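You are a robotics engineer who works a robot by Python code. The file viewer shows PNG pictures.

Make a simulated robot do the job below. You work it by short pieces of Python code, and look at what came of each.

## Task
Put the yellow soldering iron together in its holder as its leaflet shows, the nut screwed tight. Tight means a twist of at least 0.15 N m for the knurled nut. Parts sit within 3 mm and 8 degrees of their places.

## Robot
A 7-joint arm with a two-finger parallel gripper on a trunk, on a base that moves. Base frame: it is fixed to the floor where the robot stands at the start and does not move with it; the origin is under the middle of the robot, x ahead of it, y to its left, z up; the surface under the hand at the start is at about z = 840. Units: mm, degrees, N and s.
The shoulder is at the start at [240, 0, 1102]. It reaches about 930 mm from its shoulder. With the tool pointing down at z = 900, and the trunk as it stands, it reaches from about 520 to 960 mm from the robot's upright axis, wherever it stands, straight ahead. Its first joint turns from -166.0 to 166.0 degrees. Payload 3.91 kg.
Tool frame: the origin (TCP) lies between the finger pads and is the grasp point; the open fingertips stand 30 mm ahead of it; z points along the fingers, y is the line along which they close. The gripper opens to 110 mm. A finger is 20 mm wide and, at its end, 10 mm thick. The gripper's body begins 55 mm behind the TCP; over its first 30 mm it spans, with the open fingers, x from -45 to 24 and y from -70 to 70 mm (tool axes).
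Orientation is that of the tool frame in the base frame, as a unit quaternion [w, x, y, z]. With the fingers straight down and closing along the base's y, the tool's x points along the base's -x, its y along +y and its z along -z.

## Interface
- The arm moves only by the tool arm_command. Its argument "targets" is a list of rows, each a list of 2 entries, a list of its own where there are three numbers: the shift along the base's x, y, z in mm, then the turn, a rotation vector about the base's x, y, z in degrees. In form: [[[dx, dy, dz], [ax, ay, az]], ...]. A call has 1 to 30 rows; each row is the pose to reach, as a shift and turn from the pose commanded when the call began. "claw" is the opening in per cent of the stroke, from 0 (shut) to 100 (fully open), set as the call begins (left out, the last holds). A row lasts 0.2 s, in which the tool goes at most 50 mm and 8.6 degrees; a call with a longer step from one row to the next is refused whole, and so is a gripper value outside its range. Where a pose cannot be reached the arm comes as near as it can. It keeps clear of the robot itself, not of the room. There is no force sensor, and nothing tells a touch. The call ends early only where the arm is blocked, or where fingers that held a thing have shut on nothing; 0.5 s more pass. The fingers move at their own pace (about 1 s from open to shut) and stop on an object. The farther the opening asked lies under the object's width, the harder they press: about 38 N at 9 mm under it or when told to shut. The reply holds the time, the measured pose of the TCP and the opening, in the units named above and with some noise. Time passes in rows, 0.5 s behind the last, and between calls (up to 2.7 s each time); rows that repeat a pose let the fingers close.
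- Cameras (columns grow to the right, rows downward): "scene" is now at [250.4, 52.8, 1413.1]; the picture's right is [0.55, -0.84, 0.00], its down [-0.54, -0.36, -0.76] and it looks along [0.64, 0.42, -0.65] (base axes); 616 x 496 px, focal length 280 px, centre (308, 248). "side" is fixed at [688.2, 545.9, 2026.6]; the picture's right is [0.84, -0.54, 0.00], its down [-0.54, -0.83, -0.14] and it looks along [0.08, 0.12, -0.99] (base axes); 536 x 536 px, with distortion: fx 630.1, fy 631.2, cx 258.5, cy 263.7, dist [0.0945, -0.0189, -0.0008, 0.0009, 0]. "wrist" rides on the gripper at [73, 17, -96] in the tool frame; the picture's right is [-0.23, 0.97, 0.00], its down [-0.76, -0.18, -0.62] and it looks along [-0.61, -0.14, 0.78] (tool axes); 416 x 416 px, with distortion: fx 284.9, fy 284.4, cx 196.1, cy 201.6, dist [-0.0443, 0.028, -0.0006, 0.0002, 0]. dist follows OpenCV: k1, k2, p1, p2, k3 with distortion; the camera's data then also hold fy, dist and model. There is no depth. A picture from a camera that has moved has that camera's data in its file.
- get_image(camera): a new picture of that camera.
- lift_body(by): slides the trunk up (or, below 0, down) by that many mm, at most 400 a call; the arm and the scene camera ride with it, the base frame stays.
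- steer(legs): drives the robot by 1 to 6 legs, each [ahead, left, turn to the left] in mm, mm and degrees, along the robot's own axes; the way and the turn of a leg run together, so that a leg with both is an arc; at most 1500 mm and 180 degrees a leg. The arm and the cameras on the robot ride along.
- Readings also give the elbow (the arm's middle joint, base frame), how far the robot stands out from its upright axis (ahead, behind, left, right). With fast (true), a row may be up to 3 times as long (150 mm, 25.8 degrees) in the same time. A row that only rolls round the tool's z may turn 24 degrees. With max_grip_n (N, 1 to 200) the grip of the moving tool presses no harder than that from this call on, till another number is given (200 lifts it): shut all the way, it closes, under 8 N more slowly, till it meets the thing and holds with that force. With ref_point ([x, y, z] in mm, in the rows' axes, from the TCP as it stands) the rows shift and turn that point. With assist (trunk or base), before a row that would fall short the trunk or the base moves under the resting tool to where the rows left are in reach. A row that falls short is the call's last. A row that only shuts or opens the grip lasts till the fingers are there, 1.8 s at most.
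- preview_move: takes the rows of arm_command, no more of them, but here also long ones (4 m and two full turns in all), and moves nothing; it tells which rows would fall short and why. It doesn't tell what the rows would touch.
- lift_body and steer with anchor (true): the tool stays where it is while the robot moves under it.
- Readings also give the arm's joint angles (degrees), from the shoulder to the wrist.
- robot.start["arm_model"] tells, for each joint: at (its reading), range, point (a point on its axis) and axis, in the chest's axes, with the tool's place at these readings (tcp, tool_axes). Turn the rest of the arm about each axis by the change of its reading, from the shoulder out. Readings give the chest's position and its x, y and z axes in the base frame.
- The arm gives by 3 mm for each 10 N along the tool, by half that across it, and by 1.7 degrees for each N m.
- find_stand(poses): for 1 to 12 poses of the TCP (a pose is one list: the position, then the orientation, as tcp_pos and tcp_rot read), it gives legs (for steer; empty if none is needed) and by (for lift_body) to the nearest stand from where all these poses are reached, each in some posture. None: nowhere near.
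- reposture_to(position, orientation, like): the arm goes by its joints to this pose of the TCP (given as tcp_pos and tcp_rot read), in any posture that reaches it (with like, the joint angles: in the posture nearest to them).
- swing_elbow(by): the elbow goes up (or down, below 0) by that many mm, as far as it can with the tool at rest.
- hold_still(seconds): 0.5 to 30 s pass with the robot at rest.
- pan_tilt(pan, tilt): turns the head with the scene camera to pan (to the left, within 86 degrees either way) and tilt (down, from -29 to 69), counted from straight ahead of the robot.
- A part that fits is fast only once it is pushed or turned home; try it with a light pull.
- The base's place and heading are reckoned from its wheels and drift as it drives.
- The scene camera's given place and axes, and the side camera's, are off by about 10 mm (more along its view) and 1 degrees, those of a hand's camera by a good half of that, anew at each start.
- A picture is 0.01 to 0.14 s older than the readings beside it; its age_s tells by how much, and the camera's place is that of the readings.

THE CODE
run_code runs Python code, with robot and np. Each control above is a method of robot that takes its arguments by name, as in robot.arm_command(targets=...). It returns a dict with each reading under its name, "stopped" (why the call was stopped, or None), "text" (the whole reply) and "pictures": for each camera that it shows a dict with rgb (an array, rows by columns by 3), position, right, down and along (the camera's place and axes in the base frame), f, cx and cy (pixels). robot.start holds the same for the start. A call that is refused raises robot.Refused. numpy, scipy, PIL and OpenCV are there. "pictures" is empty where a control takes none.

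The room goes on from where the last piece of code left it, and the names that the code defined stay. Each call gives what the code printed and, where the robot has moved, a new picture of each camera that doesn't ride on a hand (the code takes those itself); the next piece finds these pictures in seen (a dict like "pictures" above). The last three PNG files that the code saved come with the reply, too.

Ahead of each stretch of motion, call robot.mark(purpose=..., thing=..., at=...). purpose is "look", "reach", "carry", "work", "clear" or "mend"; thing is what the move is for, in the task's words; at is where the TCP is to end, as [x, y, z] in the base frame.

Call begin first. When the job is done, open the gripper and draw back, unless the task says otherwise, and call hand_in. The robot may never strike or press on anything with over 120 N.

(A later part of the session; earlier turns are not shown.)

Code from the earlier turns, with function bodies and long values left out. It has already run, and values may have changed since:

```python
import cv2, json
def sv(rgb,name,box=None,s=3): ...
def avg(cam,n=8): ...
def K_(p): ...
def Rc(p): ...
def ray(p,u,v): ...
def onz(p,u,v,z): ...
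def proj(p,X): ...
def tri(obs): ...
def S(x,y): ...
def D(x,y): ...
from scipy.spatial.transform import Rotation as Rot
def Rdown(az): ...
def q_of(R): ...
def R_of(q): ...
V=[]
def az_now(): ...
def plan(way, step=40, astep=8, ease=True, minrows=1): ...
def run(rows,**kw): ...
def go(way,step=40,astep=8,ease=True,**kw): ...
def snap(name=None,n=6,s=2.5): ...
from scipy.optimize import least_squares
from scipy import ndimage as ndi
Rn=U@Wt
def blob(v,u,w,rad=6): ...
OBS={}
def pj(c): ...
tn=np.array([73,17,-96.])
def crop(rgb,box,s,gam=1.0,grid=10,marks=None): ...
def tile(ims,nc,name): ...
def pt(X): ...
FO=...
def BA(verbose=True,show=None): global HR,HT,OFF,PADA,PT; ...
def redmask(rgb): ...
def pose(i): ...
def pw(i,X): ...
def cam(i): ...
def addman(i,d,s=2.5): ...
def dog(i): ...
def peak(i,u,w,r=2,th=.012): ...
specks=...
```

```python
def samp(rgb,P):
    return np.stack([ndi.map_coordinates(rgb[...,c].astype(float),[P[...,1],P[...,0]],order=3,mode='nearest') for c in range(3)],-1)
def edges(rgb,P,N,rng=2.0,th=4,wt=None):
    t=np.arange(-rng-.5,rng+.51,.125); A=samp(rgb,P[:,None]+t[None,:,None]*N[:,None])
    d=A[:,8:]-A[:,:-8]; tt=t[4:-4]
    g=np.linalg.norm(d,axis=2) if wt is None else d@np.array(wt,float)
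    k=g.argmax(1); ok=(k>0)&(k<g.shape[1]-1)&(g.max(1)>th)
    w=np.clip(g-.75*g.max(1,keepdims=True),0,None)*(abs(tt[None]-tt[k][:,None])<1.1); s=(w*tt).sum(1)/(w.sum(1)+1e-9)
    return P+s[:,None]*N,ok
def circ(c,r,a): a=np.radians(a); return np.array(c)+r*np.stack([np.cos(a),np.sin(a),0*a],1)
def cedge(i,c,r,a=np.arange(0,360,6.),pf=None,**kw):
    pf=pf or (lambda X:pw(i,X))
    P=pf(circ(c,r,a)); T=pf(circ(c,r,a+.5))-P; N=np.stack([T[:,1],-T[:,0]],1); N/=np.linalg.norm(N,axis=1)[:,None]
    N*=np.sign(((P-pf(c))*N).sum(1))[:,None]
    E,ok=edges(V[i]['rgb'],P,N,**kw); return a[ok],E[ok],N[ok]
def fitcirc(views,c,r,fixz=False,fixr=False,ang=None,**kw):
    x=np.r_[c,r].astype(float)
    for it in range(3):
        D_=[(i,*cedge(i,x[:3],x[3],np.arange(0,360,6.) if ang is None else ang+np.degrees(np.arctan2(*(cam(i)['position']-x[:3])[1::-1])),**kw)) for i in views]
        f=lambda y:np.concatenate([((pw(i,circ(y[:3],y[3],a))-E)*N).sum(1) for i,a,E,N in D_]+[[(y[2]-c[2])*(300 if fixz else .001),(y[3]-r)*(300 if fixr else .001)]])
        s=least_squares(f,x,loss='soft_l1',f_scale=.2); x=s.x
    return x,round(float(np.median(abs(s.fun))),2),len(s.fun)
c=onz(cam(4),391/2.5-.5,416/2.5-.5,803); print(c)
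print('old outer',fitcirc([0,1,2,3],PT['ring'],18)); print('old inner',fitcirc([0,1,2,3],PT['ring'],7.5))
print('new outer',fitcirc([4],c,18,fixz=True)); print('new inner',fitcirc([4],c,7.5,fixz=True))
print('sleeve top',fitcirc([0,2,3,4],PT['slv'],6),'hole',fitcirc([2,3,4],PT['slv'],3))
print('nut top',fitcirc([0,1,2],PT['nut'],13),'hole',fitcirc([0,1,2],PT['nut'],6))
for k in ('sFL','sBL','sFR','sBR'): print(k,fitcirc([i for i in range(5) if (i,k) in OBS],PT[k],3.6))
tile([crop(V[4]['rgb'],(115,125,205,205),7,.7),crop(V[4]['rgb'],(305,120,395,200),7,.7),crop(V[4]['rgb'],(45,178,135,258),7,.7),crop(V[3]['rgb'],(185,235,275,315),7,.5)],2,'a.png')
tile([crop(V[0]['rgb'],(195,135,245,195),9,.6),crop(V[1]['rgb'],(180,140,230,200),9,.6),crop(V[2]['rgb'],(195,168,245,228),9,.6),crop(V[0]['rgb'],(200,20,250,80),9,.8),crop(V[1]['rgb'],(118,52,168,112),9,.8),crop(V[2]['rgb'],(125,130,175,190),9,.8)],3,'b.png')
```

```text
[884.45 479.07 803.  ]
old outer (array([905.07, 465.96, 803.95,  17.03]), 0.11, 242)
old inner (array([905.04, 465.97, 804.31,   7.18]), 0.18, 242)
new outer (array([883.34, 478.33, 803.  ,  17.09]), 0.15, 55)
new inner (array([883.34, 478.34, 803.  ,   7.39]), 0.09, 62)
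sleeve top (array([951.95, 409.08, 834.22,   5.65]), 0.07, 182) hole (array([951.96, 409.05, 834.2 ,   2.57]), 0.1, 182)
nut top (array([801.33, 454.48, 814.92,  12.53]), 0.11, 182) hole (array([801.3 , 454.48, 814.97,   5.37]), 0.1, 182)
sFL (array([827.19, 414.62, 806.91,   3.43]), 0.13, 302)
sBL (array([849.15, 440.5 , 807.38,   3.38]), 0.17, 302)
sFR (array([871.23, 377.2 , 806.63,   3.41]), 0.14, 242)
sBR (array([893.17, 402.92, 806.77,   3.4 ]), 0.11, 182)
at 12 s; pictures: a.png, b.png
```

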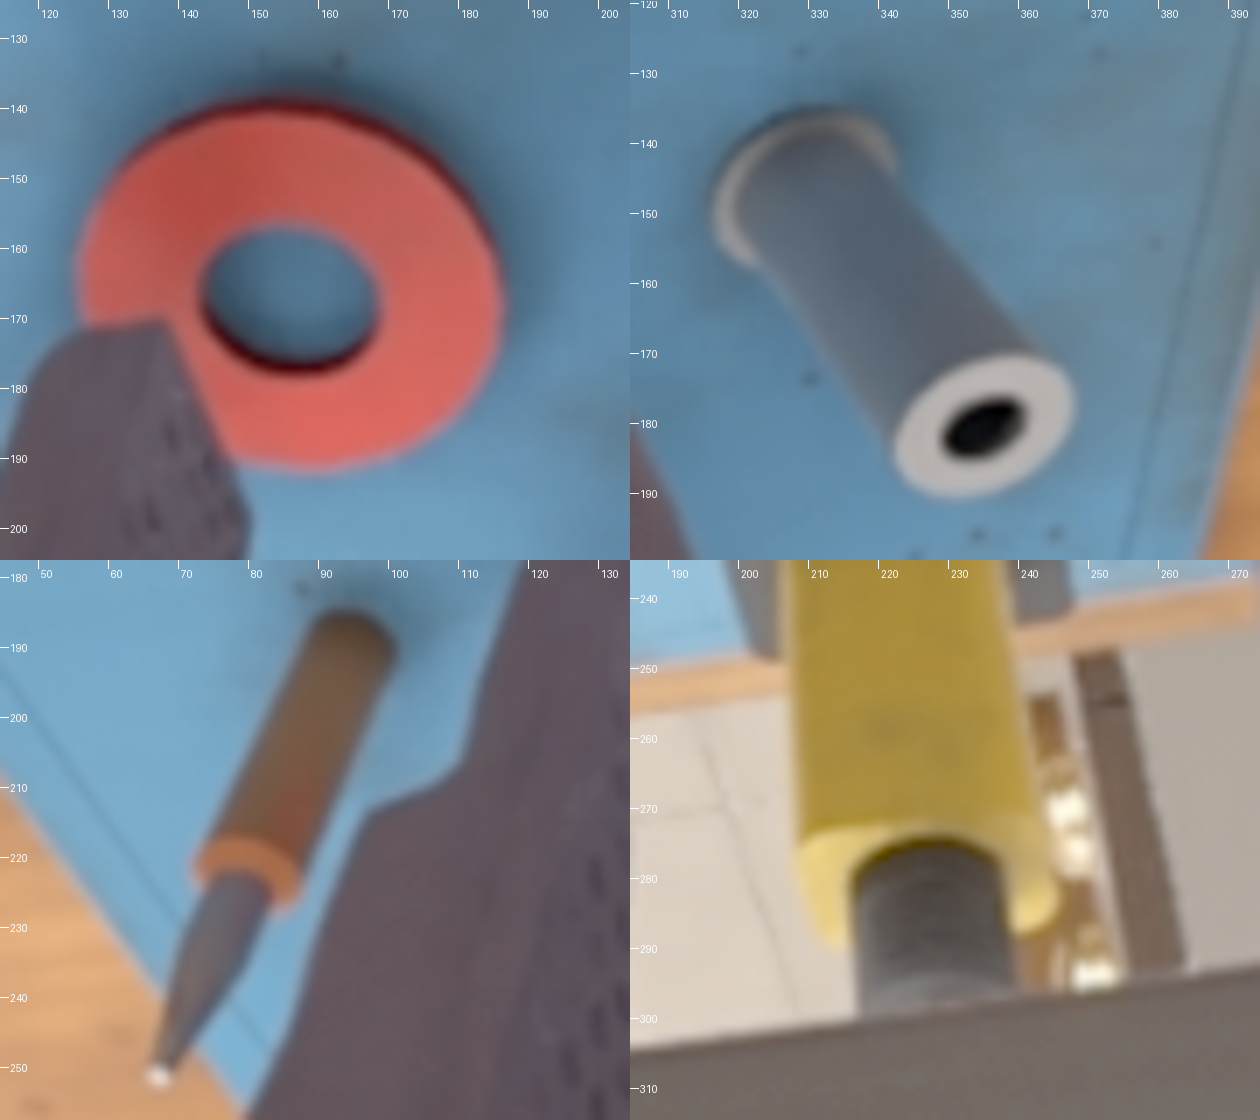

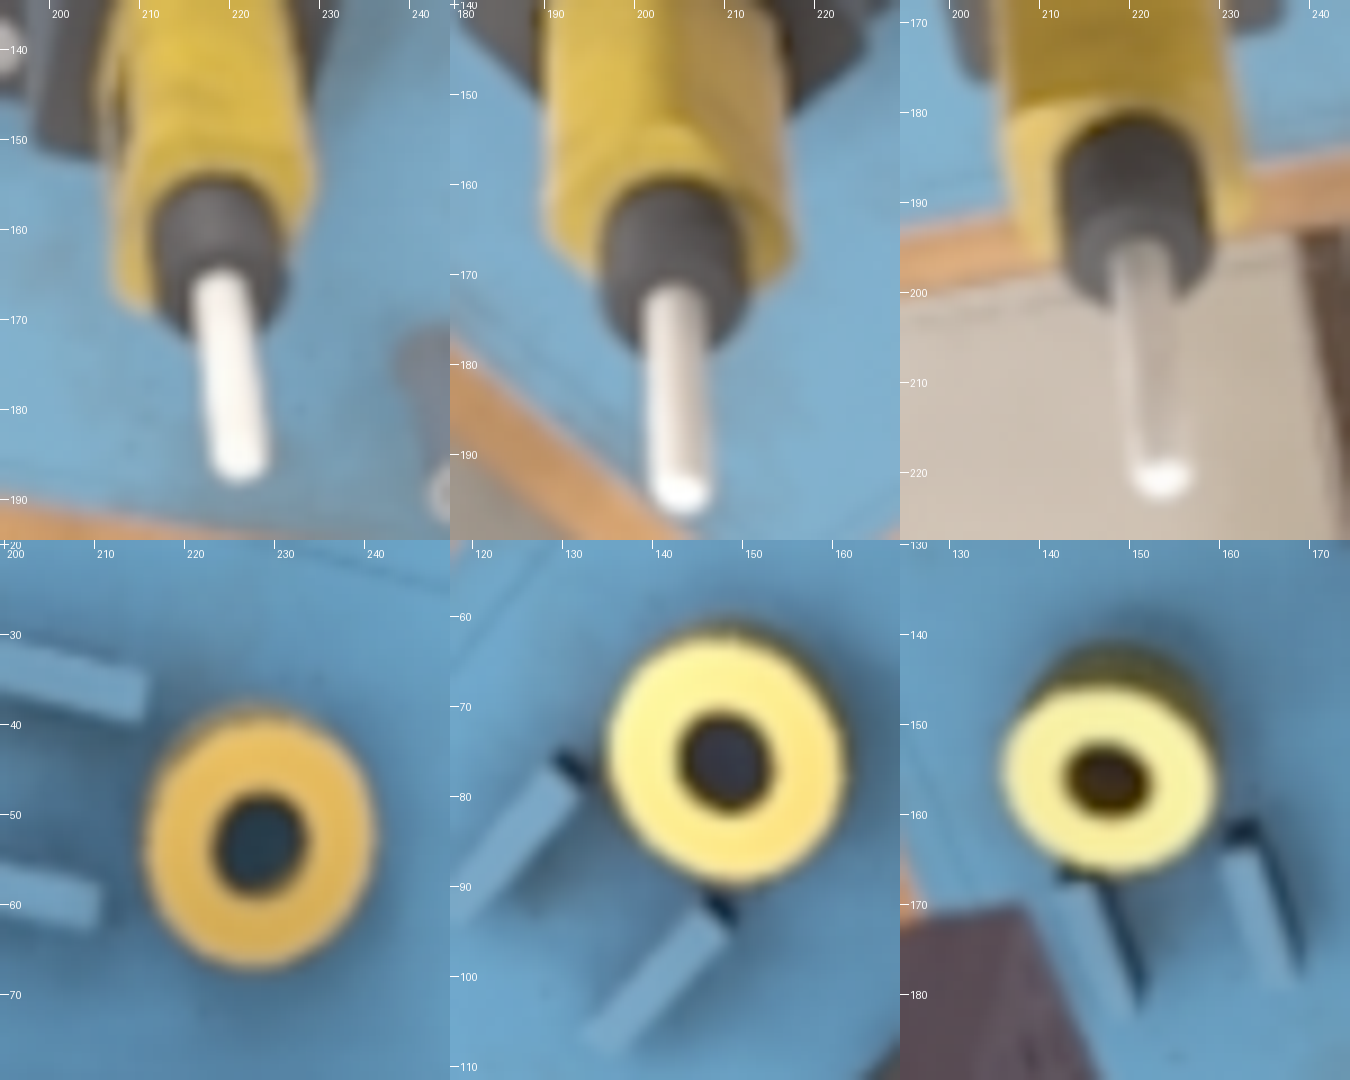

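```python
CR={'sFL':3.4,'sBL':3.4,'sFR':3.4,'sBR':3.4,'ring':17.03,'slv':5.65,'nut':12.53,'heat':2.0}
def cobs(i,k,c=None,sig=.15):
    c=PT[k] if c is None else c
    if (i,k) in OBS: c=onz(cam(i),*OBS[i,k][:2],c[2])
    wt=[-1,0,0] if k in('ring','nut') else [-.6,-.5,-.2]
    x,m,n=fitcirc([i],c,CR[k],fixz=True,wt=wt,rng=2.5)
    u=pw(i,x[:3])[0]; return u,x,m,n
for (i,k) in list(OBS):
    if k in CR and not(k=='heat' and i<2):
        u,x,m,n=cobs(i,k); print(i,k,u-OBS[i,k][:2],x[3].round(2),m,n); OBS[i,k]=(*u,.15 if k!='heat' else .25)
    elif k[0] in 'mt' and k!='tip': OBS[i,k]=(*OBS[i,k][:2],.8)
    elif k[0]=='k': OBS[i,k]=(*OBS[i,k][:2],.2)
import inspect
def BA(verbose=True,show=None,pts=True):
    global PT,HT,HR,OFF,PADA,ZM
    ids=sorted({i for i,k in OBS}); names=sorted({k for i,k in OBS if sum(1 for j,l in OBS if l==k)>1})
    X0=[PT[k] if k in PT else tri([(cam(i),*OBS[i,k][:2]) for i in ids if (i,k) in OBS])[0] for k in names]
    x0=np.r_[HT-tn,np.zeros(9),np.zeros(6*len(ids)),np.ravel(X0),9.]
    F=np.array(FO); n=len(ids)
    cp=np.array([V[i]['cp'] for i in ids]); cR=np.array([V[i]['cR'] for i in ids]); rp=np.array([V[i]['r']['tcp_pos'] for i in ids])-cp
    rr=np.array([np.degrees(Rot.from_matrix(R_of(V[i]['r']['tcp_rot'])@V[i]['cR'].T).as_rotvec()) for i in ids]); sp=np.array([V[i].get('sp',.35) for i in ids])[:,None]
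    keys=[(i,k) for i,k in OBS if k in names]; oi=np.array([ids.index(i) for i,k in keys]); ok=np.array([names.index(k) for i,k in keys]); o=np.array([OBS[q] for q in keys])
    G=[[names.index(k) for k in ['sFL','sBL','sFR','sBR']],[j for j,k in enumerate(names) if k[0]=='k']]
    def un(x):
        d=x[12:12+6*n].reshape(n,6); t=d+x[6:12]
        return tn+x[:3],Rot.from_rotvec(np.radians(x[3:6])).as_matrix()@Rn,cp+t[:,:3],Rot.from_rotvec(np.radians(t[:,3:])).as_matrix()@cR,x[12+6*n:-1].reshape(-1,3),d,t
    def fres(x,ht,hr): return pj((np.stack([F[:,2]*x[-1],F[:,1]*F[:,0]/2,30+0*F[:,0]],1)-ht)@hr)-F[:,3:]
    def ores(ht,hr,p,R,X): return pj((np.einsum('ni,nij->nj',X[ok]-p[oi],R[oi])-ht)@hr)-o[:,:2]
    def f(x):
        ht,hr,p,R,X,d,t=un(x)
        return np.concatenate([np.ravel(a) for a in [x[:3]/6,x[3:6]/.6,x[6:9]/1.5,x[9:12]/.3,fres(x,ht,hr)/.5,d[:,:3]/sp,d[:,3:]/(sp/3),(t[:,:3]-rp)/.7,(t[:,3:]-rr)/.15,ores(ht,hr,p,R,X)/o[:,2:]]+[(X[g,2]-X[g,2].mean())/.1 for g in G]])
    s=least_squares(f,x0,x_scale='jac'); s=least_squares(f,s.x,loss='soft_l1',f_scale=2,x_scale='jac'); HT,HR,p,R,X,d,t=un(s.x); OFF=s.x[6:12]; PADA=s.x[-1]; PT=dict(zip(names,X)); ZM=X[G[1],2].mean()
    sd=np.sqrt(np.diag(np.linalg.inv(s.jac.T@s.jac))); e=ores(HT,HR,p,R,X)
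    for j,i in enumerate(ids): V[i]['P']=(p[j],R[j])
    if verbose:
        print('cost %.0f'%(2*s.cost),'dof',len(s.fun)-len(x0),'HT',HT,'+-',sd[:3],'rot',s.x[3:6],'+-',sd[3:6],'off',OFF,'pad %.2f finger rms %.2f obs rms %.2f mat z %.2f'%(PADA,fres(s.x,HT,HR).std(),e.std(),ZM))
        for j,i in enumerate(ids):
            if show is None or i in show: print(i,p[j],t[j],(oi==j).sum(),{k:tuple(np.round(e[m],1).tolist()) for m,(ii,k) in enumerate(keys) if ii==i and (k[0]!='k' or abs(e[m]).max()>.4)})
        if pts:
            for j,k in enumerate(names):
                if k[0]!='k': print(k,PT[k],sd[12+6*n+3*j:][:3])
BA()
print('new outer',fitcirc([4],[883.3,478.3,PT['ring'][2]],17,fixz=True,wt=[-1,0,0])); print('new inner',fitcirc([4],[883.3,478.3,PT['ring'][2]],7.3,fixz=True,wt=[1,0,0]))
```

```text
0 sFL [0.04 0.11] 3.48 0.1 62
0 sBL [0.06 0.23] 3.5 0.11 62
0 sFR [-0.56  0.04] 3.39 0.25 62
0 ring [0.21 0.96] 17.32 0.09 62
0 nut [0.1  0.42] 12.56 0.07 62
0 slv [0.27 0.53] 5.79 0.07 62
1 sFL [0.05 0.02] 3.39 0.06 62
1 sBL [0.17 0.1 ] 3.46 0.08 62
1 sBR [-0.11 -0.05] 3.55 0.04 62
1 ring [0.14 0.46] 17.3 0.08 62
1 nut [0.24 0.41] 12.6 0.06 62
2 sFL [ 0.03 -0.01] 3.36 0.04 62
2 sBL [0.03 0.  ] 3.36 0.03 62
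2 sBR [-0.01  0.05] 3.37 0.03 62
2 sFR [-0.06  0.02] 3.39 0.04 62
2 ring [-0.09  0.68] 17.25 0.1 62
2 nut [0.18 0.44] 12.63 0.05 62
2 slv [0.17 0.46] 5.65 0.05 62
2 heat [0.24 0.83] 1.98 0.07 62
3 sFL [ 0.01 -2.33] 3.42 0.03 62
3 sBL [ 0.06 -0.01] 3.31 0.05 62
3 sFR [-0.49 -2.45] 3.4 0.06 62
3 ring [0.05 1.06] 17.16 0.08 62
3 slv [0.33 0.71] 5.67 0.06 62
3 sBR [-0.08  0.02] 3.32 0.06 62
4 sFL [-0.03 -2.84] 3.43 0.04 62
4 sBL [ 0.04 -0.  ] 3.33 0.08 62
4 sFR [-0.15 -2.13] 3.42 0.1 62
4 slv [0.16 0.45] 5.66 0.05 62
cost 108 dof 198 HT [ 75.66  16.2  -87.33] +- [0.24 0.27 0.22] rot [-0.19 -0.58  0.38] +- [0.08 0.09 0.1 ] off [-0.35 -1.25 -0.28  0.01  0.17 -0.05] pad 9.22 finger rms 0.37 obs rms 0.19 mat z 801.32
0 [ 799.79  418.78 1039.67] [-0.21 -1.22 -0.33 -0.06  0.16  0.23] 16 {'sFL': (0.0, 0.0), 'sBL': (-0.1, -0.0), 'sFR': (0.0, 0.0), 'ring': (-0.0, -0.0), 'nut': (-0.0, -0.0), 'slv': (0.0, 0.0), 'tip': (-0.2, 0.0), 'heat': (-0.0, -0.1), 'mBL': (0.1, 0.1), 'mBR': (-0.0, 0.5), 'mFR': (-0.4, 0.9), 'tFR': (-0.1, 0.4), 'k2': (0.2, -0.5)}
1 [ 849.12  460.65 1021.34] [-0.88 -1.35 -0.66  0.07  0.28 -0.26] 18 {'sFL': (-0.0, -0.1), 'sBL': (-0.1, 0.0), 'sBR': (0.1, 0.1), 'ring': (0.0, -0.0), 'nut': (0.1, -0.1), 'heat': (0.1, 0.6), 'mBR': (-0.2, 1.0), 'mFR': (0.0, 0.9), 'tFR': (-0.2, -0.3)}
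2 [897.54 459.95 999.63] [-0.46 -1.05 -0.37  0.06  0.18 -0.13] 23 {'sFL': (0.0, 0.1), 'sBL': (-0.0, -0.0), 'sBR': (-0.0, -0.0), 'sFR': (0.0, -0.0), 'ring': (-0.0, -0.0), 'nut': (0.1, 0.1), 'slv': (-0.0, 0.0), 'tip': (-0.1, -0.2), 'heat': (-0.1, -0.1), 'mBL': (-0.5, 0.2), 'mFR': (-0.3, -0.5)}
3 [905.61 465.24 915.07] [-0.39 -1.26  0.07 -0.03  0.15 -0.04] 24 {'sFL': (-0.0, -0.0), 'sBL': (-0.0, 0.0), 'sFR': (-0.1, 0.1), 'ring': (0.0, 0.0), 'slv': (0.1, -0.1), 'tip': (0.1, 0.0), 'mBL': (0.4, -0.1), 'mBR': (-0.5, -0.4), 'mFR': (-0.7, -0.3), 'sBR': (-0.0, 0.0)}
4 [906.18 465.04 854.86] [ 0.18 -1.46 -0.14 -0.01  0.13 -0.01] 19 {'sFL': (0.1, 0.0), 'sBL': (0.1, -0.1), 'sFR': (0.0, 0.0), 'slv': (-0.1, 0.0), 'tip': (-0.1, 0.0)}
heat [860.38 408.47 938.56] [0.42 0.45 0.51]
mBL [850.53 565.7  799.84] [0.7  0.59 1.25]
mBR [1017.46  425.03  800.52] [0.82 0.94 1.91]
mFR [896.09 281.67 800.5 ] [0.75 1.37 1.58]
nut [801.39 454.05 814.88] [0.43 0.44 0.6 ]
ring [905.21 465.65 805.39] [0.41 0.4  0.59]
sBL [849.23 440.07 808.07] [0.41 0.41 0.55]
sBR [893.41 402.74 808.  ] [0.42 0.43 0.56]
sFL [827.36 414.24 808.02] [0.43 0.44 0.56]
sFR [871.47 376.92 808.  ] [0.44 0.45 0.56]
slv [952.17 409.02 835.04] [0.41 0.45 0.54]
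tFR [1051.77  129.06  788.91] [4.31 5.86 5.35]
tip [845.86 499.11 851.1 ] [0.52 0.42 0.58]
new outer (array([884.45, 478.3 , 805.39,  16.98]), 0.1, 53)
new inner (array([884.54, 478.37, 805.39,   7.26]), 0.11, 62)
at 12 s; pictures: none, as the robot has not moved
```

```python
robot.mark(purpose='reach',thing='red ring',at=[884.5,478.3,832])
go([([884.6,479.7,843],-25),([884.6,479.7,832.3],-25)],step=[12,8],claw=41)
v=snap('a.png')
i=len(V)-1
print(fitcirc([i],[884.5,478.35,805.4],7.3,fixz=True,wt=[1,0,0]),pose(i)[0])
```

```text
t 13.0 cmd [884.6 479.7 832.3] az 25.8 read-cmd [-0.7 -2.7  0.3] [0.11 0.03 0.08] w 45.0 q [15.2, 97.2, -106.9, 89.5, -82.3, 73.3, 46.2] chest z 1103.0  
view 5 cam in cmd tool [ 71.05  18.46 -95.2 ]
(array([879.82, 482.19, 805.4 ,   7.04]), 0.08, 27) [884.25 478.45 832.02]
at 13 s; pictures: scene, side, a.png
```

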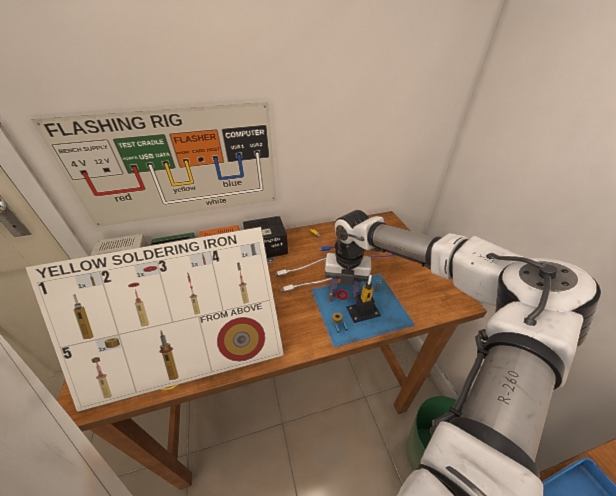

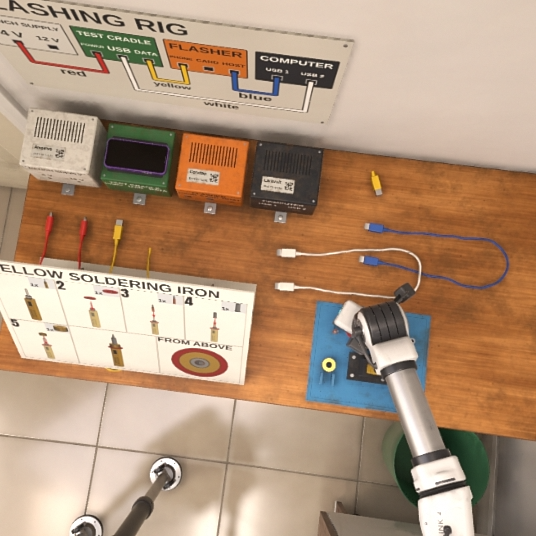

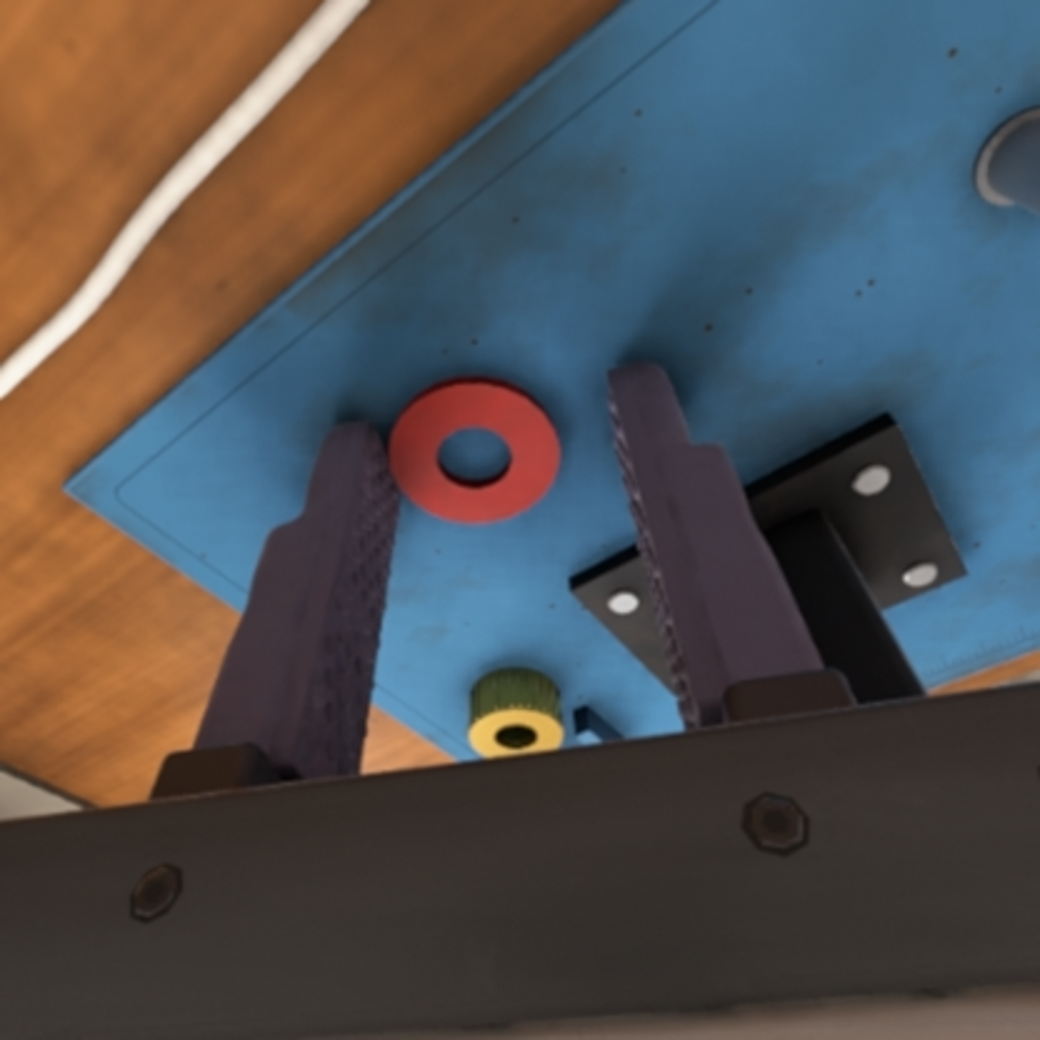

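```python
def vis(i,X,w):
    # not hidden by the gripper's body or fingers
    u=pw(i,X)[0]
    if not(8<u[0]<408 and 8<u[1]<320-u[0]*.135): return False
    for sg in(-1,1):
        H=cv2.convexHull(pt([[x,sg*(w/2+y),z] for x in(-11,11) for y,z in((-1,31),(11,31),(15,10),(-1,-45),(19,-45))]).astype(np.float32))
        if cv2.pointPolygonTest(H,(float(u[0]),float(u[1])),True)>-4: return False
    return True
def locate(i,extra=(),add=True,r=3):
    v=V[i]; w=v['r']['grip_width']; v.pop('P',None); p0,R0=pose(i)
    for it in range(2):
        ob={}
        for k,X in PT.items():
            if not vis(i,X,w): continue
            if k[0]=='k':
                q=peak(i,*pw(i,X)[0],r=r if it==0 else 2)
                if q: ob[k]=(*q,.2)
            elif k in('sFL','sBL','sFR','sBR')+tuple(extra):
                try: x,m,n=fitcirc([i],X,CR[k],fixz=True,wt=[-1,0,0] if k=='nut' else [-.6,-.5,-.2],rng=2.5,th=15)
                except Exception: continue
                if n>=58 and m<.13 and abs(x[3]-CR[k])<.25: ob[k]=(*pw(i,x[:3])[0],.15)
        o=np.array(list(ob.values())); X=np.array([PT[k] for k in ob])
        def f(x):
            v['P']=(p0+x[:3],Rot.from_rotvec(np.radians(x[3:])).as_matrix()@R0)
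            return np.r_[((pw(i,X)-o[:,:2])/o[:,2:]).ravel(),x[:3]/.8,x[3:]/.2]
        s=least_squares(f,np.zeros(6),loss='soft_l1',f_scale=1.5); e=f(s.x)[:-6].reshape(-1,2)*o[:,2:]
    good=[k for k,q in zip(ob,e) if abs(q).max()<.7]
    print('view',i,'tcp',v['P'][0],'minus cmd',v['P'][0]-v['cp'],'rot',s.x[3:]+OFF[3:],'n',len(good),'/',len(ob),'med %.2f'%np.median(abs(e)))
    if add:
        for k in good: OBS[i,k]=ob[k]
locate(5,r=4)
x=fitcirc([5],onz(cam(5),475/2.5-.5,457/2.5-.5,805.4),7.3,fixz=True,wt=[1,0,0]); print(x,(x[0][:3]-pose(5)[0])@pose(5)[1])
x=fitcirc([5],x[0][:3],17,fixz=True,wt=[-1,0,0]); print(x)
s_=avg('scene',6); d_=avg('side',6); w_=avg('wrist',4)
tile([crop(s_['rgb'],(310,250,390,330),7),crop(d_['rgb'],(310,295,390,375),7),crop(w_['rgb'],(135,135,215,215),7,.7),crop(w_['rgb'],(205,125,285,205),7,.7)],2,'a.png')
```

```text
view 5 tcp [885.29 477.87 833.21] minus cmd [ 0.69 -1.83  0.91] rot [ 0.07  0.13 -0.1 ] n 5 / 5 med 0.06
(array([880.15, 481.42, 805.4 ,   7.32]), 0.06, 62) [-3.05 -5.36 27.83]
(array([880.07, 481.38, 805.4 ,  16.95]), 0.1, 62)
at 13 s; pictures: a.png
```

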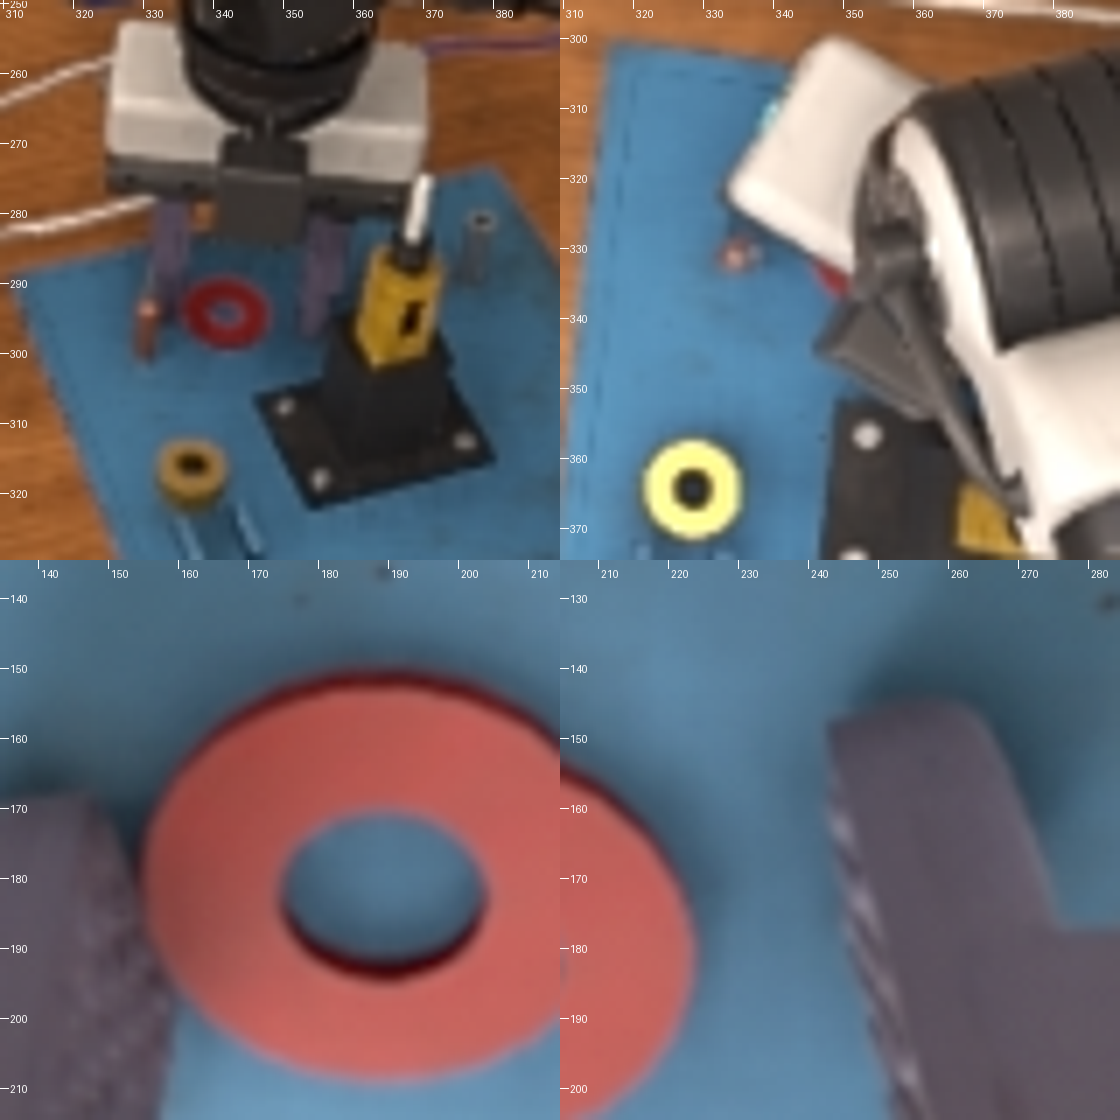

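```python
def newspecks(i,th=.02):
    d=dog(i); m=(d==ndi.maximum_filter(d,7))&(d>th)&V[i]['blue']; n=0
    for y,x in zip(*np.nonzero(m)):
        if not(8<x<408 and 8<y<408): continue
        H=np.array([[d[y,x-1]-2*d[y,x]+d[y,x+1],(d[y+1,x+1]+d[y-1,x-1]-d[y+1,x-1]-d[y-1,x+1])/4],[0,d[y-1,x]-2*d[y,x]+d[y+1,x]]]); H[1,0]=H[0,1]; ev=abs(np.linalg.eigvalsh(H))
        if ev.min()/ev.max()<.4: continue
        o=peak(i,x,y)
        if o is None: continue
        X=onz(cam(i),*o,ZM)
        if any(np.linalg.norm(X-Y)<2.5 for k,Y in PT.items()): continue
        ob={j:peak(j,*pw(j,X)[0],th=.01) for j in range(len(V)) if 'P' in V[j] and vis(j,X,V[j]['r']['grip_width'])}
        ob={j:q for j,q in ob.items() if q and np.linalg.norm(onz(cam(j),*q,ZM)-X)<.9}
        if len(ob)>=3:
            k='k%d'%(100+len(PT)); PT[k]=X; n+=1
            for j,q in ob.items(): OBS[j,k]=(*q,.2)
    print('new specks',n)
for i in (5,4,3,2,1): newspecks(i)
V[5]['sp']=.8
BA(show=[4,5])
```

```text
new specks 10
new specks 6
new specks 6
new specks 5
new specks 7
cost 373 dof 406 HT [ 75.79  16.1  -87.35] +- [0.21 0.25 0.21] rot [-0.21 -0.62  0.35] +- [0.07 0.07 0.1 ] off [-0.53 -1.41 -0.33 -0.    0.15 -0.02] pad 9.22 finger rms 0.38 obs rms 0.21 mat z 801.36
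4 [906.   464.82 854.7 ] [ 0.   -1.68 -0.3  -0.02  0.13  0.04] 33 {'sFL': (0.0, 0.0), 'sBL': (-0.0, -0.1), 'sFR': (0.0, 0.0), 'slv': (-0.0, 0.0), 'tip': (-0.1, 0.0), 'k149': (0.1, -0.8)}
5 [885.03 477.63 833.1 ] [ 0.43 -2.07  0.8   0.08  0.08 -0.01] 21 {'sBL': (0.0, -0.0), 'k137': (0.8, -0.6)}
heat [860.23 408.36 938.58] [0.41 0.43 0.49]
mBL [850.32 565.46 799.78] [0.68 0.56 1.22]
mBR [1017.39  425.    800.62] [0.79 0.91 1.85]
mFR [896.19 281.4  800.51] [0.72 1.35 1.53]
nut [801.3  453.8  814.77] [0.4  0.4  0.53]
ring [905.12 465.5  805.43] [0.37 0.37 0.52]
sBL [849.16 439.85 808.08] [0.38 0.37 0.47]
sBR [893.37 402.56 808.  ] [0.39 0.39 0.48]
sFL [827.33 413.98 808.01] [0.39 0.39 0.48]
sFR [871.47 376.69 808.  ] [0.4  0.41 0.48]
slv [952.12 408.91 835.03] [0.38 0.41 0.47]
tFR [1051.75  129.23  789.47] [4.26 5.76 5.23]
tip [845.68 498.88 851.  ] [0.5  0.39 0.54]
at 13 s; pictures: none, as the robot has not moved
```

```python
robot.mark(purpose='reach',thing='red ring',at=[880,481.4,833.4])
r=go([([880.2,483.0,833.7],0)],step=4,claw=0,max_grip_n=15)
v=snap('a.png'); locate(6)
def held(i,u,w,z,r_,**kw):
    p,R=pose(i); x=fitcirc([i],onz(cam(i),u,w,p[2]-z),r_,fixz=True,**kw); print('world',x,'tool',(x[0][:3]-p)@R); return (x[0][:3]-p)@R
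```

```text
t 14.3 cmd [880.2 483.  833.7] az 25.8 read-cmd [-0.3 -2.6 -0.5] [-0.09 -0.14 -0.15] w 31.1 q [15.0, 97.4, -106.8, 90.2, -82.4, 73.2, 47.2] chest z 1103.0  
view 6 cam in cmd tool [ 72.03  18.05 -94.7 ]
view 6 tcp [880.2  480.94 833.36] minus cmd [-0.   -2.06 -0.34] rot [-0.2   0.43 -0.04] n 9 / 10 med 0.14
at 14 s; pictures: scene, side, a.png
```

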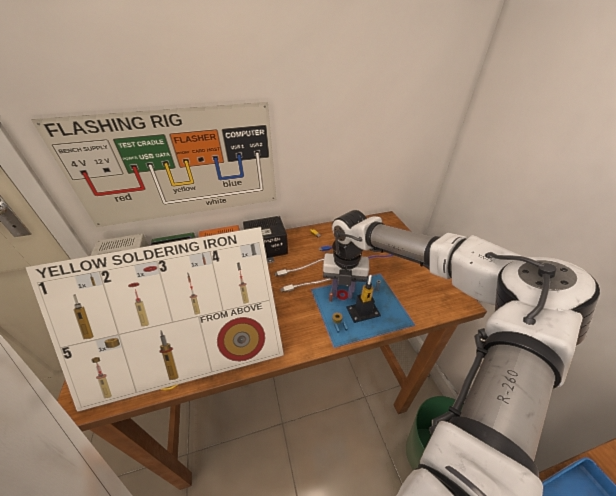

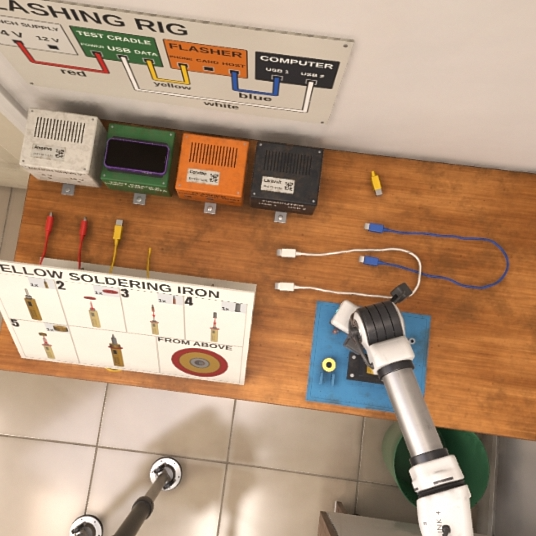

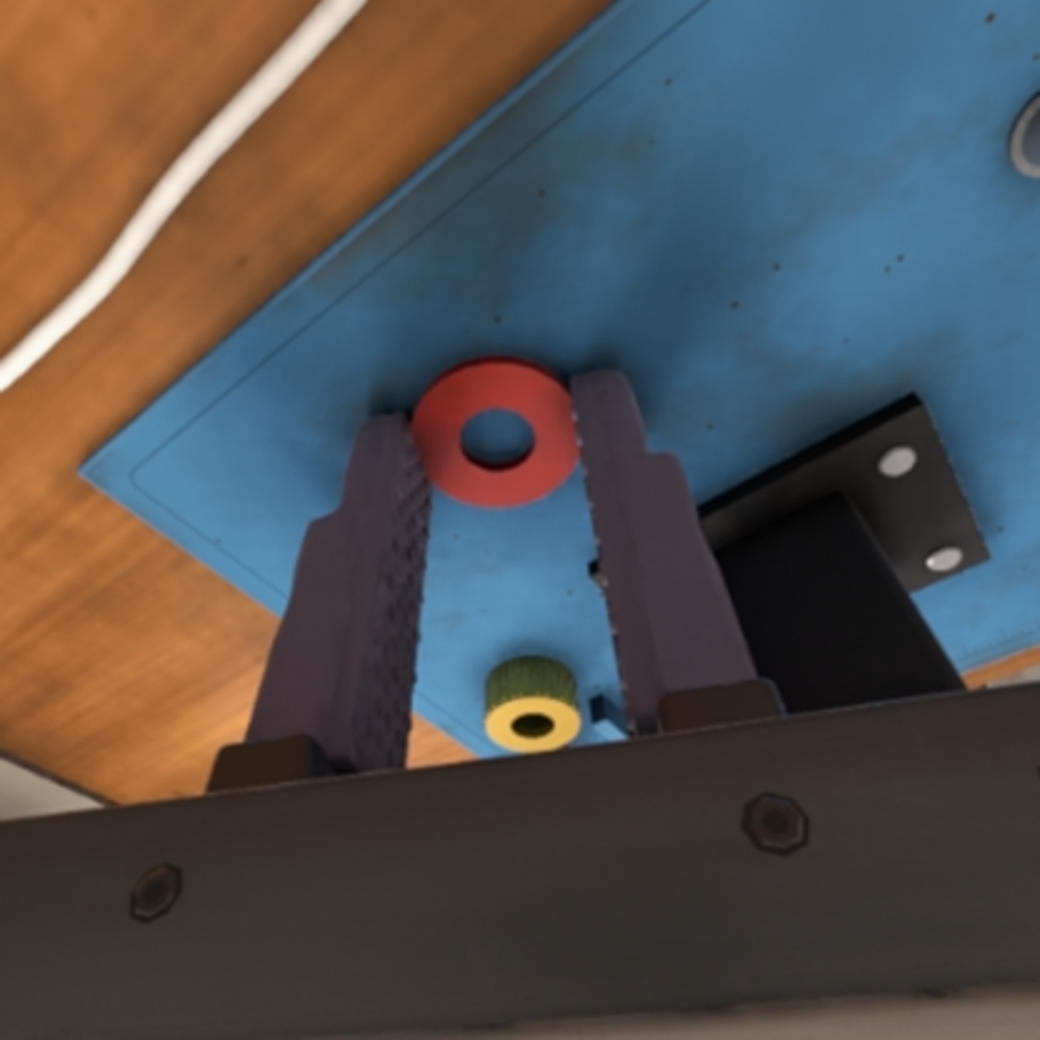

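```python
held(6,497/2.5-.5,439/2.5-.5,27.95,7.3,wt=[1,0,0])
print('thread top',tri([(cam(0),219,166.8),(cam(1),204.6,173.2),(cam(2),221,196)]))
print('shoulder near edge of thread', [ (onz(cam(3),226.8,274,z)[:2]-PT['heat'][:2]) for z in (895,898,900,902)])
robot.mark(purpose='carry',thing='red ring',at=[860.2,408.4,931])
go([([880.2,483,860],0),([880,480,965],0),([876,463,984],0),([860.6,409.8,982],0)],step=[20,40,25,25])
v=snap('a.png'); locate(7,extra=('nut','slv'))
held(7,497/2.5-.5,439/2.5-.5,27.95,7.3,wt=[1,0,0])
crop(v['rgb'],(150,110,250,220),9,.7).save('b.png')
```

```text
world (array([879.93, 480.85, 805.41,   7.32]), 0.05, 62) tool [-0.05 -0.03 27.95]
thread top (array([860.39, 408.23, 909.95]), [0.1, 0.2, 0.13])
shoulder near edge of thread [array([2.36, 1.69]), array([5.26, 4.59]), array([7.18, 6.52]), array([9.11, 8.46])]
t 16.5 cmd [860.6 409.8 982. ] az 25.8 read-cmd [-1.7 -1.1  0.4] [ 0.03 -0.11 -0.15] w 30.6 q [29.5, 109.8, -93.8, 101.0, -71.2, 82.7, 43.8] chest z 1103.0  
view 7 cam in cmd tool [ 70.38  18.92 -97.1 ]
view 7 tcp [859.97 408.47 982.18] minus cmd [-0.63 -1.33  0.18] rot [ 0.16 -0.06 -0.17] n 24 / 27 med 0.12
world (array([859.72, 408.5 , 954.23,   7.2 ]), 0.16, 52) tool [-0.27 -0.07 27.95]
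at 17 s; pictures: scene, side, a.png, b.png
```

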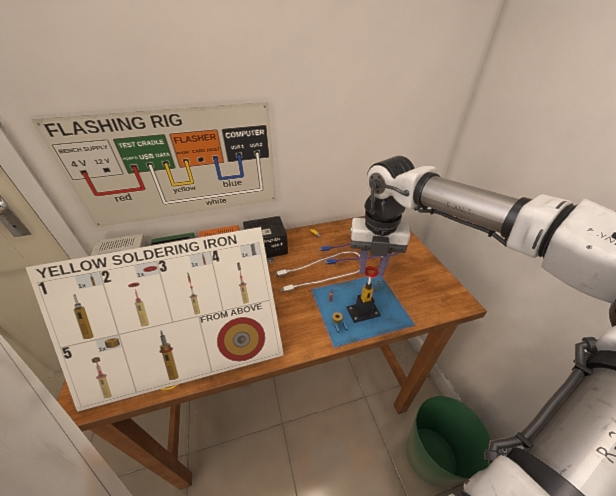

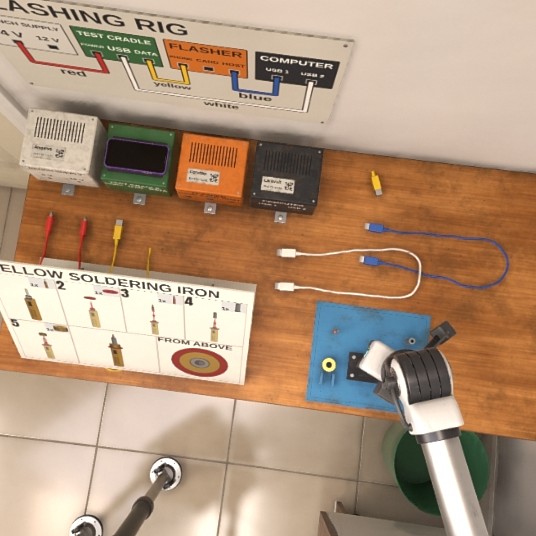

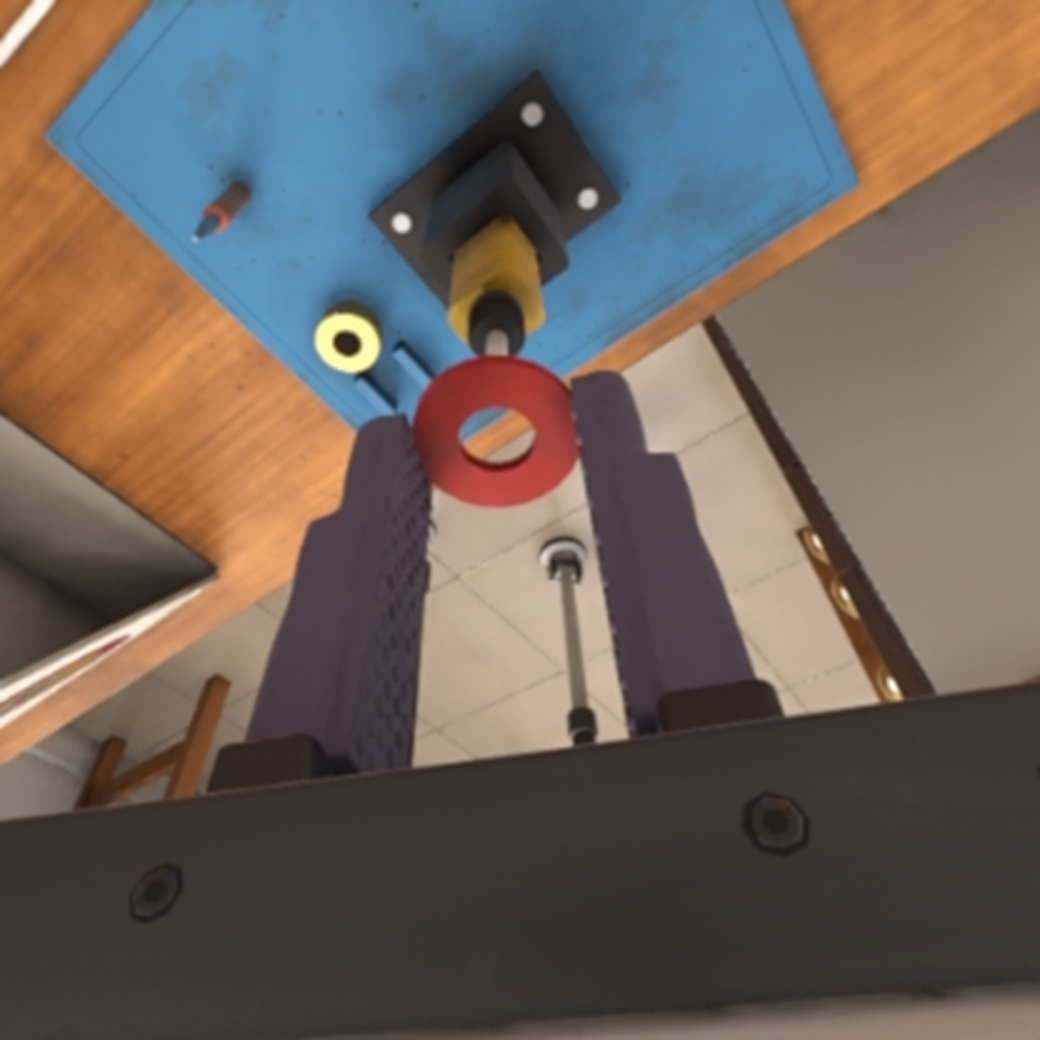

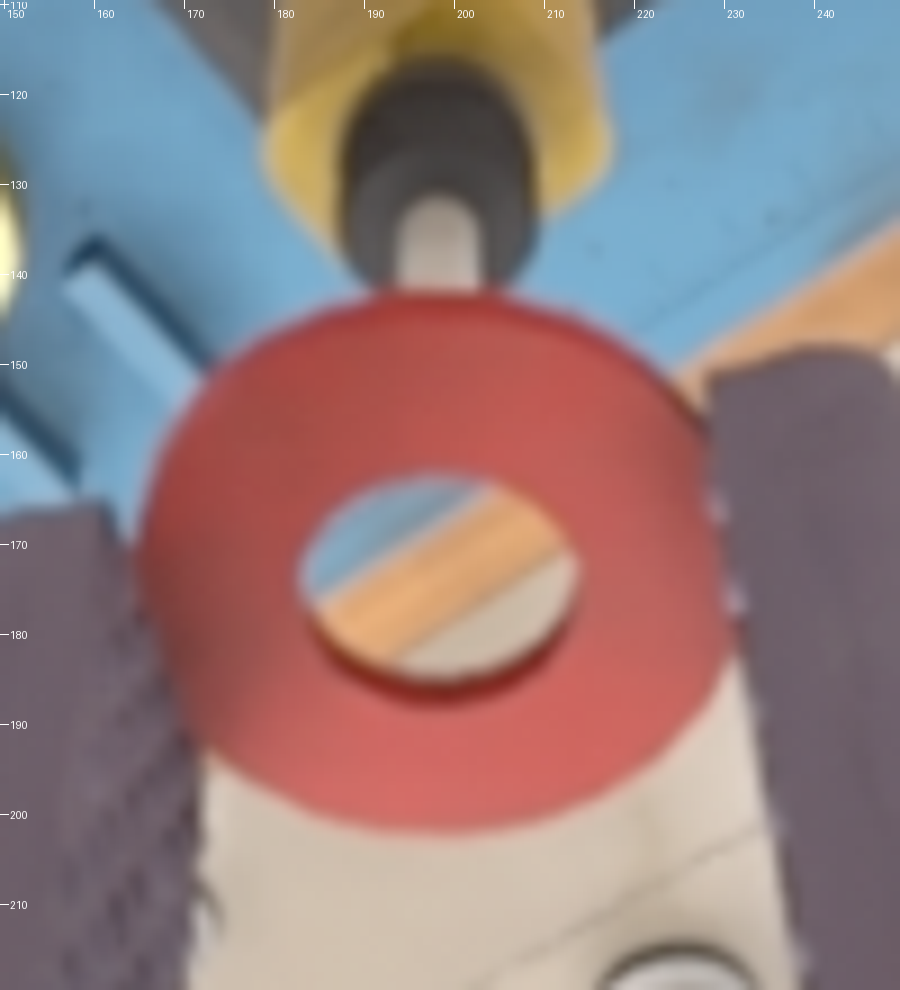

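```python
def sil(i,c,r,zs,sg,sl=(0,0),z0=0):
    C=cam(i)['position']; cc=np.array(c[:2])+np.outer(zs-z0,sl); d=C[:2]-cc; D_=np.linalg.norm(d,axis=1); a=np.arctan2(d[:,1],d[:,0])+sg*np.arccos(r/D_)
    return pw(i,np.c_[cc+r*np.stack([np.cos(a),np.sin(a)],1),zs])
def fitcyl(vz,c,r,tilt=False,**kw):
    z0=np.mean([np.mean(z) for z in vz.values()]); x=np.r_[c[:2],r,0,0].astype(float)
    for it in range(3):
        D_=[]
        for i,(za,zb) in vz.items():
            zs=np.linspace(za,zb,15)
            for sg in(-1,1):
                P=sil(i,x,x[2],zs,sg,x[3:],z0); T=P[-1]-P[0]; N=np.tile(np.array([T[1],-T[0]])/np.linalg.norm(T),(len(zs),1))
                E,ok=edges(V[i]['rgb'],P,N,**kw); D_.append((i,sg,zs[ok],E[ok],N[ok]))
        g=lambda y:[((sil(i,y,y[2],zs,sg,y[3:],z0)-E)*N).sum(1) for i,sg,zs,E,N in D_ if len(zs)]
        s=least_squares(lambda y:np.concatenate(g(y)+[y[3:]*(1 if tilt else 1e4),(y[:2]-c[:2])*.05]),x,loss='soft_l1',f_scale=.2); x=s.x
    return x[:3],np.degrees(x[3:]),np.array([np.median(e) for e in g(x)])
print('thread',fitcyl({0:(901,909),1:(901,909),2:(901,909),3:(900,906),7:(901,909)},PT['heat'],6.8))
print('heater',fitcyl({0:(920,937),1:(920,937),2:(911,915),7:(911,917)},PT['heat'],2.5))
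print('heater low',fitcyl({0:(911,915),1:(911,915),2:(911,915),7:(911,917)},PT['heat'],2.5))
print('tip body',fitcyl({0:(806,828),2:(806,828),3:(806,828),4:(806,828),7:(806,828)},PT['tip'],4))
print('sleeve body',fitcyl({0:(808,830),2:(812,830),3:(810,830),4:(810,830)},PT['slv'],5.6))
```

```text
thread (array([860.37, 408.33,   6.97]), array([ 0., -0.]), array([ 0.11,  0.1 , -0.27,  0.05,  0.04, -0.2 ,  0.15,  0.12, -0.03,  0.01]))
heater (array([860.3 , 408.26,   2.57]), array([-0., -0.]), array([ 0.42, -0.03, -0.15, -0.  , -0.04, -0.02,  0.02,  0.17]))
heater low (array([860.35, 408.27,   2.6 ]), array([-0.,  0.]), array([ 0.37,  0.13, -0.12, -0.03,  0.03, -0.02,  0.08,  0.13]))
tip body (array([845.82, 498.77,   3.84]), array([-0., -0.]), array([ 0.01,  0.  ,  0.13, -0.09,  0.06,  0.03, -0.21,  0.11,  0.24, -0.09]))
sleeve body (array([952.22, 408.84,   5.25]), array([0., 0.]), array([-0.33,  0.2 ,  0.87,  0.9 ,  0.26, -0.6 , -0.18, -0.07]))
at 17 s; pictures: none, as the robot has not moved
```

```python
AX=np.array([860.35,408.3])
go([([860.9,409.7,944.3],0)],step=15)
v=snap('a.png'); locate(8,extra=('nut','slv'))
held(8,497/2.5-.5,439/2.5-.5,27.95,7.3,wt=[1,-1,0],ang=np.arange(-120,121,5.))
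held(8,497/2.5-.5,439/2.5-.5,27.95,17,wt=[-1,1,0],ang=np.arange(120,241,5.),fixr=True)
print('heater',fitcyl({8:(922,936)},AX,2.5), fitcirc([8],[*AX,938.6],2.0,fixz=True,wt=[-.5,-.5,-.5]))
crop(v['rgb'],(150,130,250,240),9,.7,marks=[(pw(8,circ([*AX,910],7,np.arange(0,360,10.))),'lime'),(pw(8,circ([*AX,938.6],2.0,np.arange(0,360,20.))),'blue')]).save('b.png')
```

```text
t 17.7 cmd [860.9 409.7 944.3] az 25.8 read-cmd [-0.2 -0.8  1. ] [-0.09 -0.14 -0.15] w 30.6 q [28.9, 107.2, -97.2, 101.9, -74.4, 79.7, 44.6] chest z 1103.0  
view 8 cam in cmd tool [ 71.3  17.7 -95.3]
view 8 tcp [861.06 408.37 944.22] minus cmd [ 0.16 -1.33 -0.08] rot [ 0.07  0.04 -0.07] n 25 / 27 med 0.10
world (array([861.22, 408.51, 916.27,   7.11]), 0.2, 51) tool [ 0.2  -0.02 27.95]
world (array([861.46, 408.57, 916.27,  17.  ]), 0.16, 24) tool [ 0.45  0.03 27.95]
heater (array([860.34, 408.33,   2.46]), array([-0.,  0.]), array([-0.02,  0.04])) (array([860.3 , 408.33, 938.6 ,   1.7 ]), 0.06, 62)
at 18 s; pictures: scene, side, a.png, b.png
```

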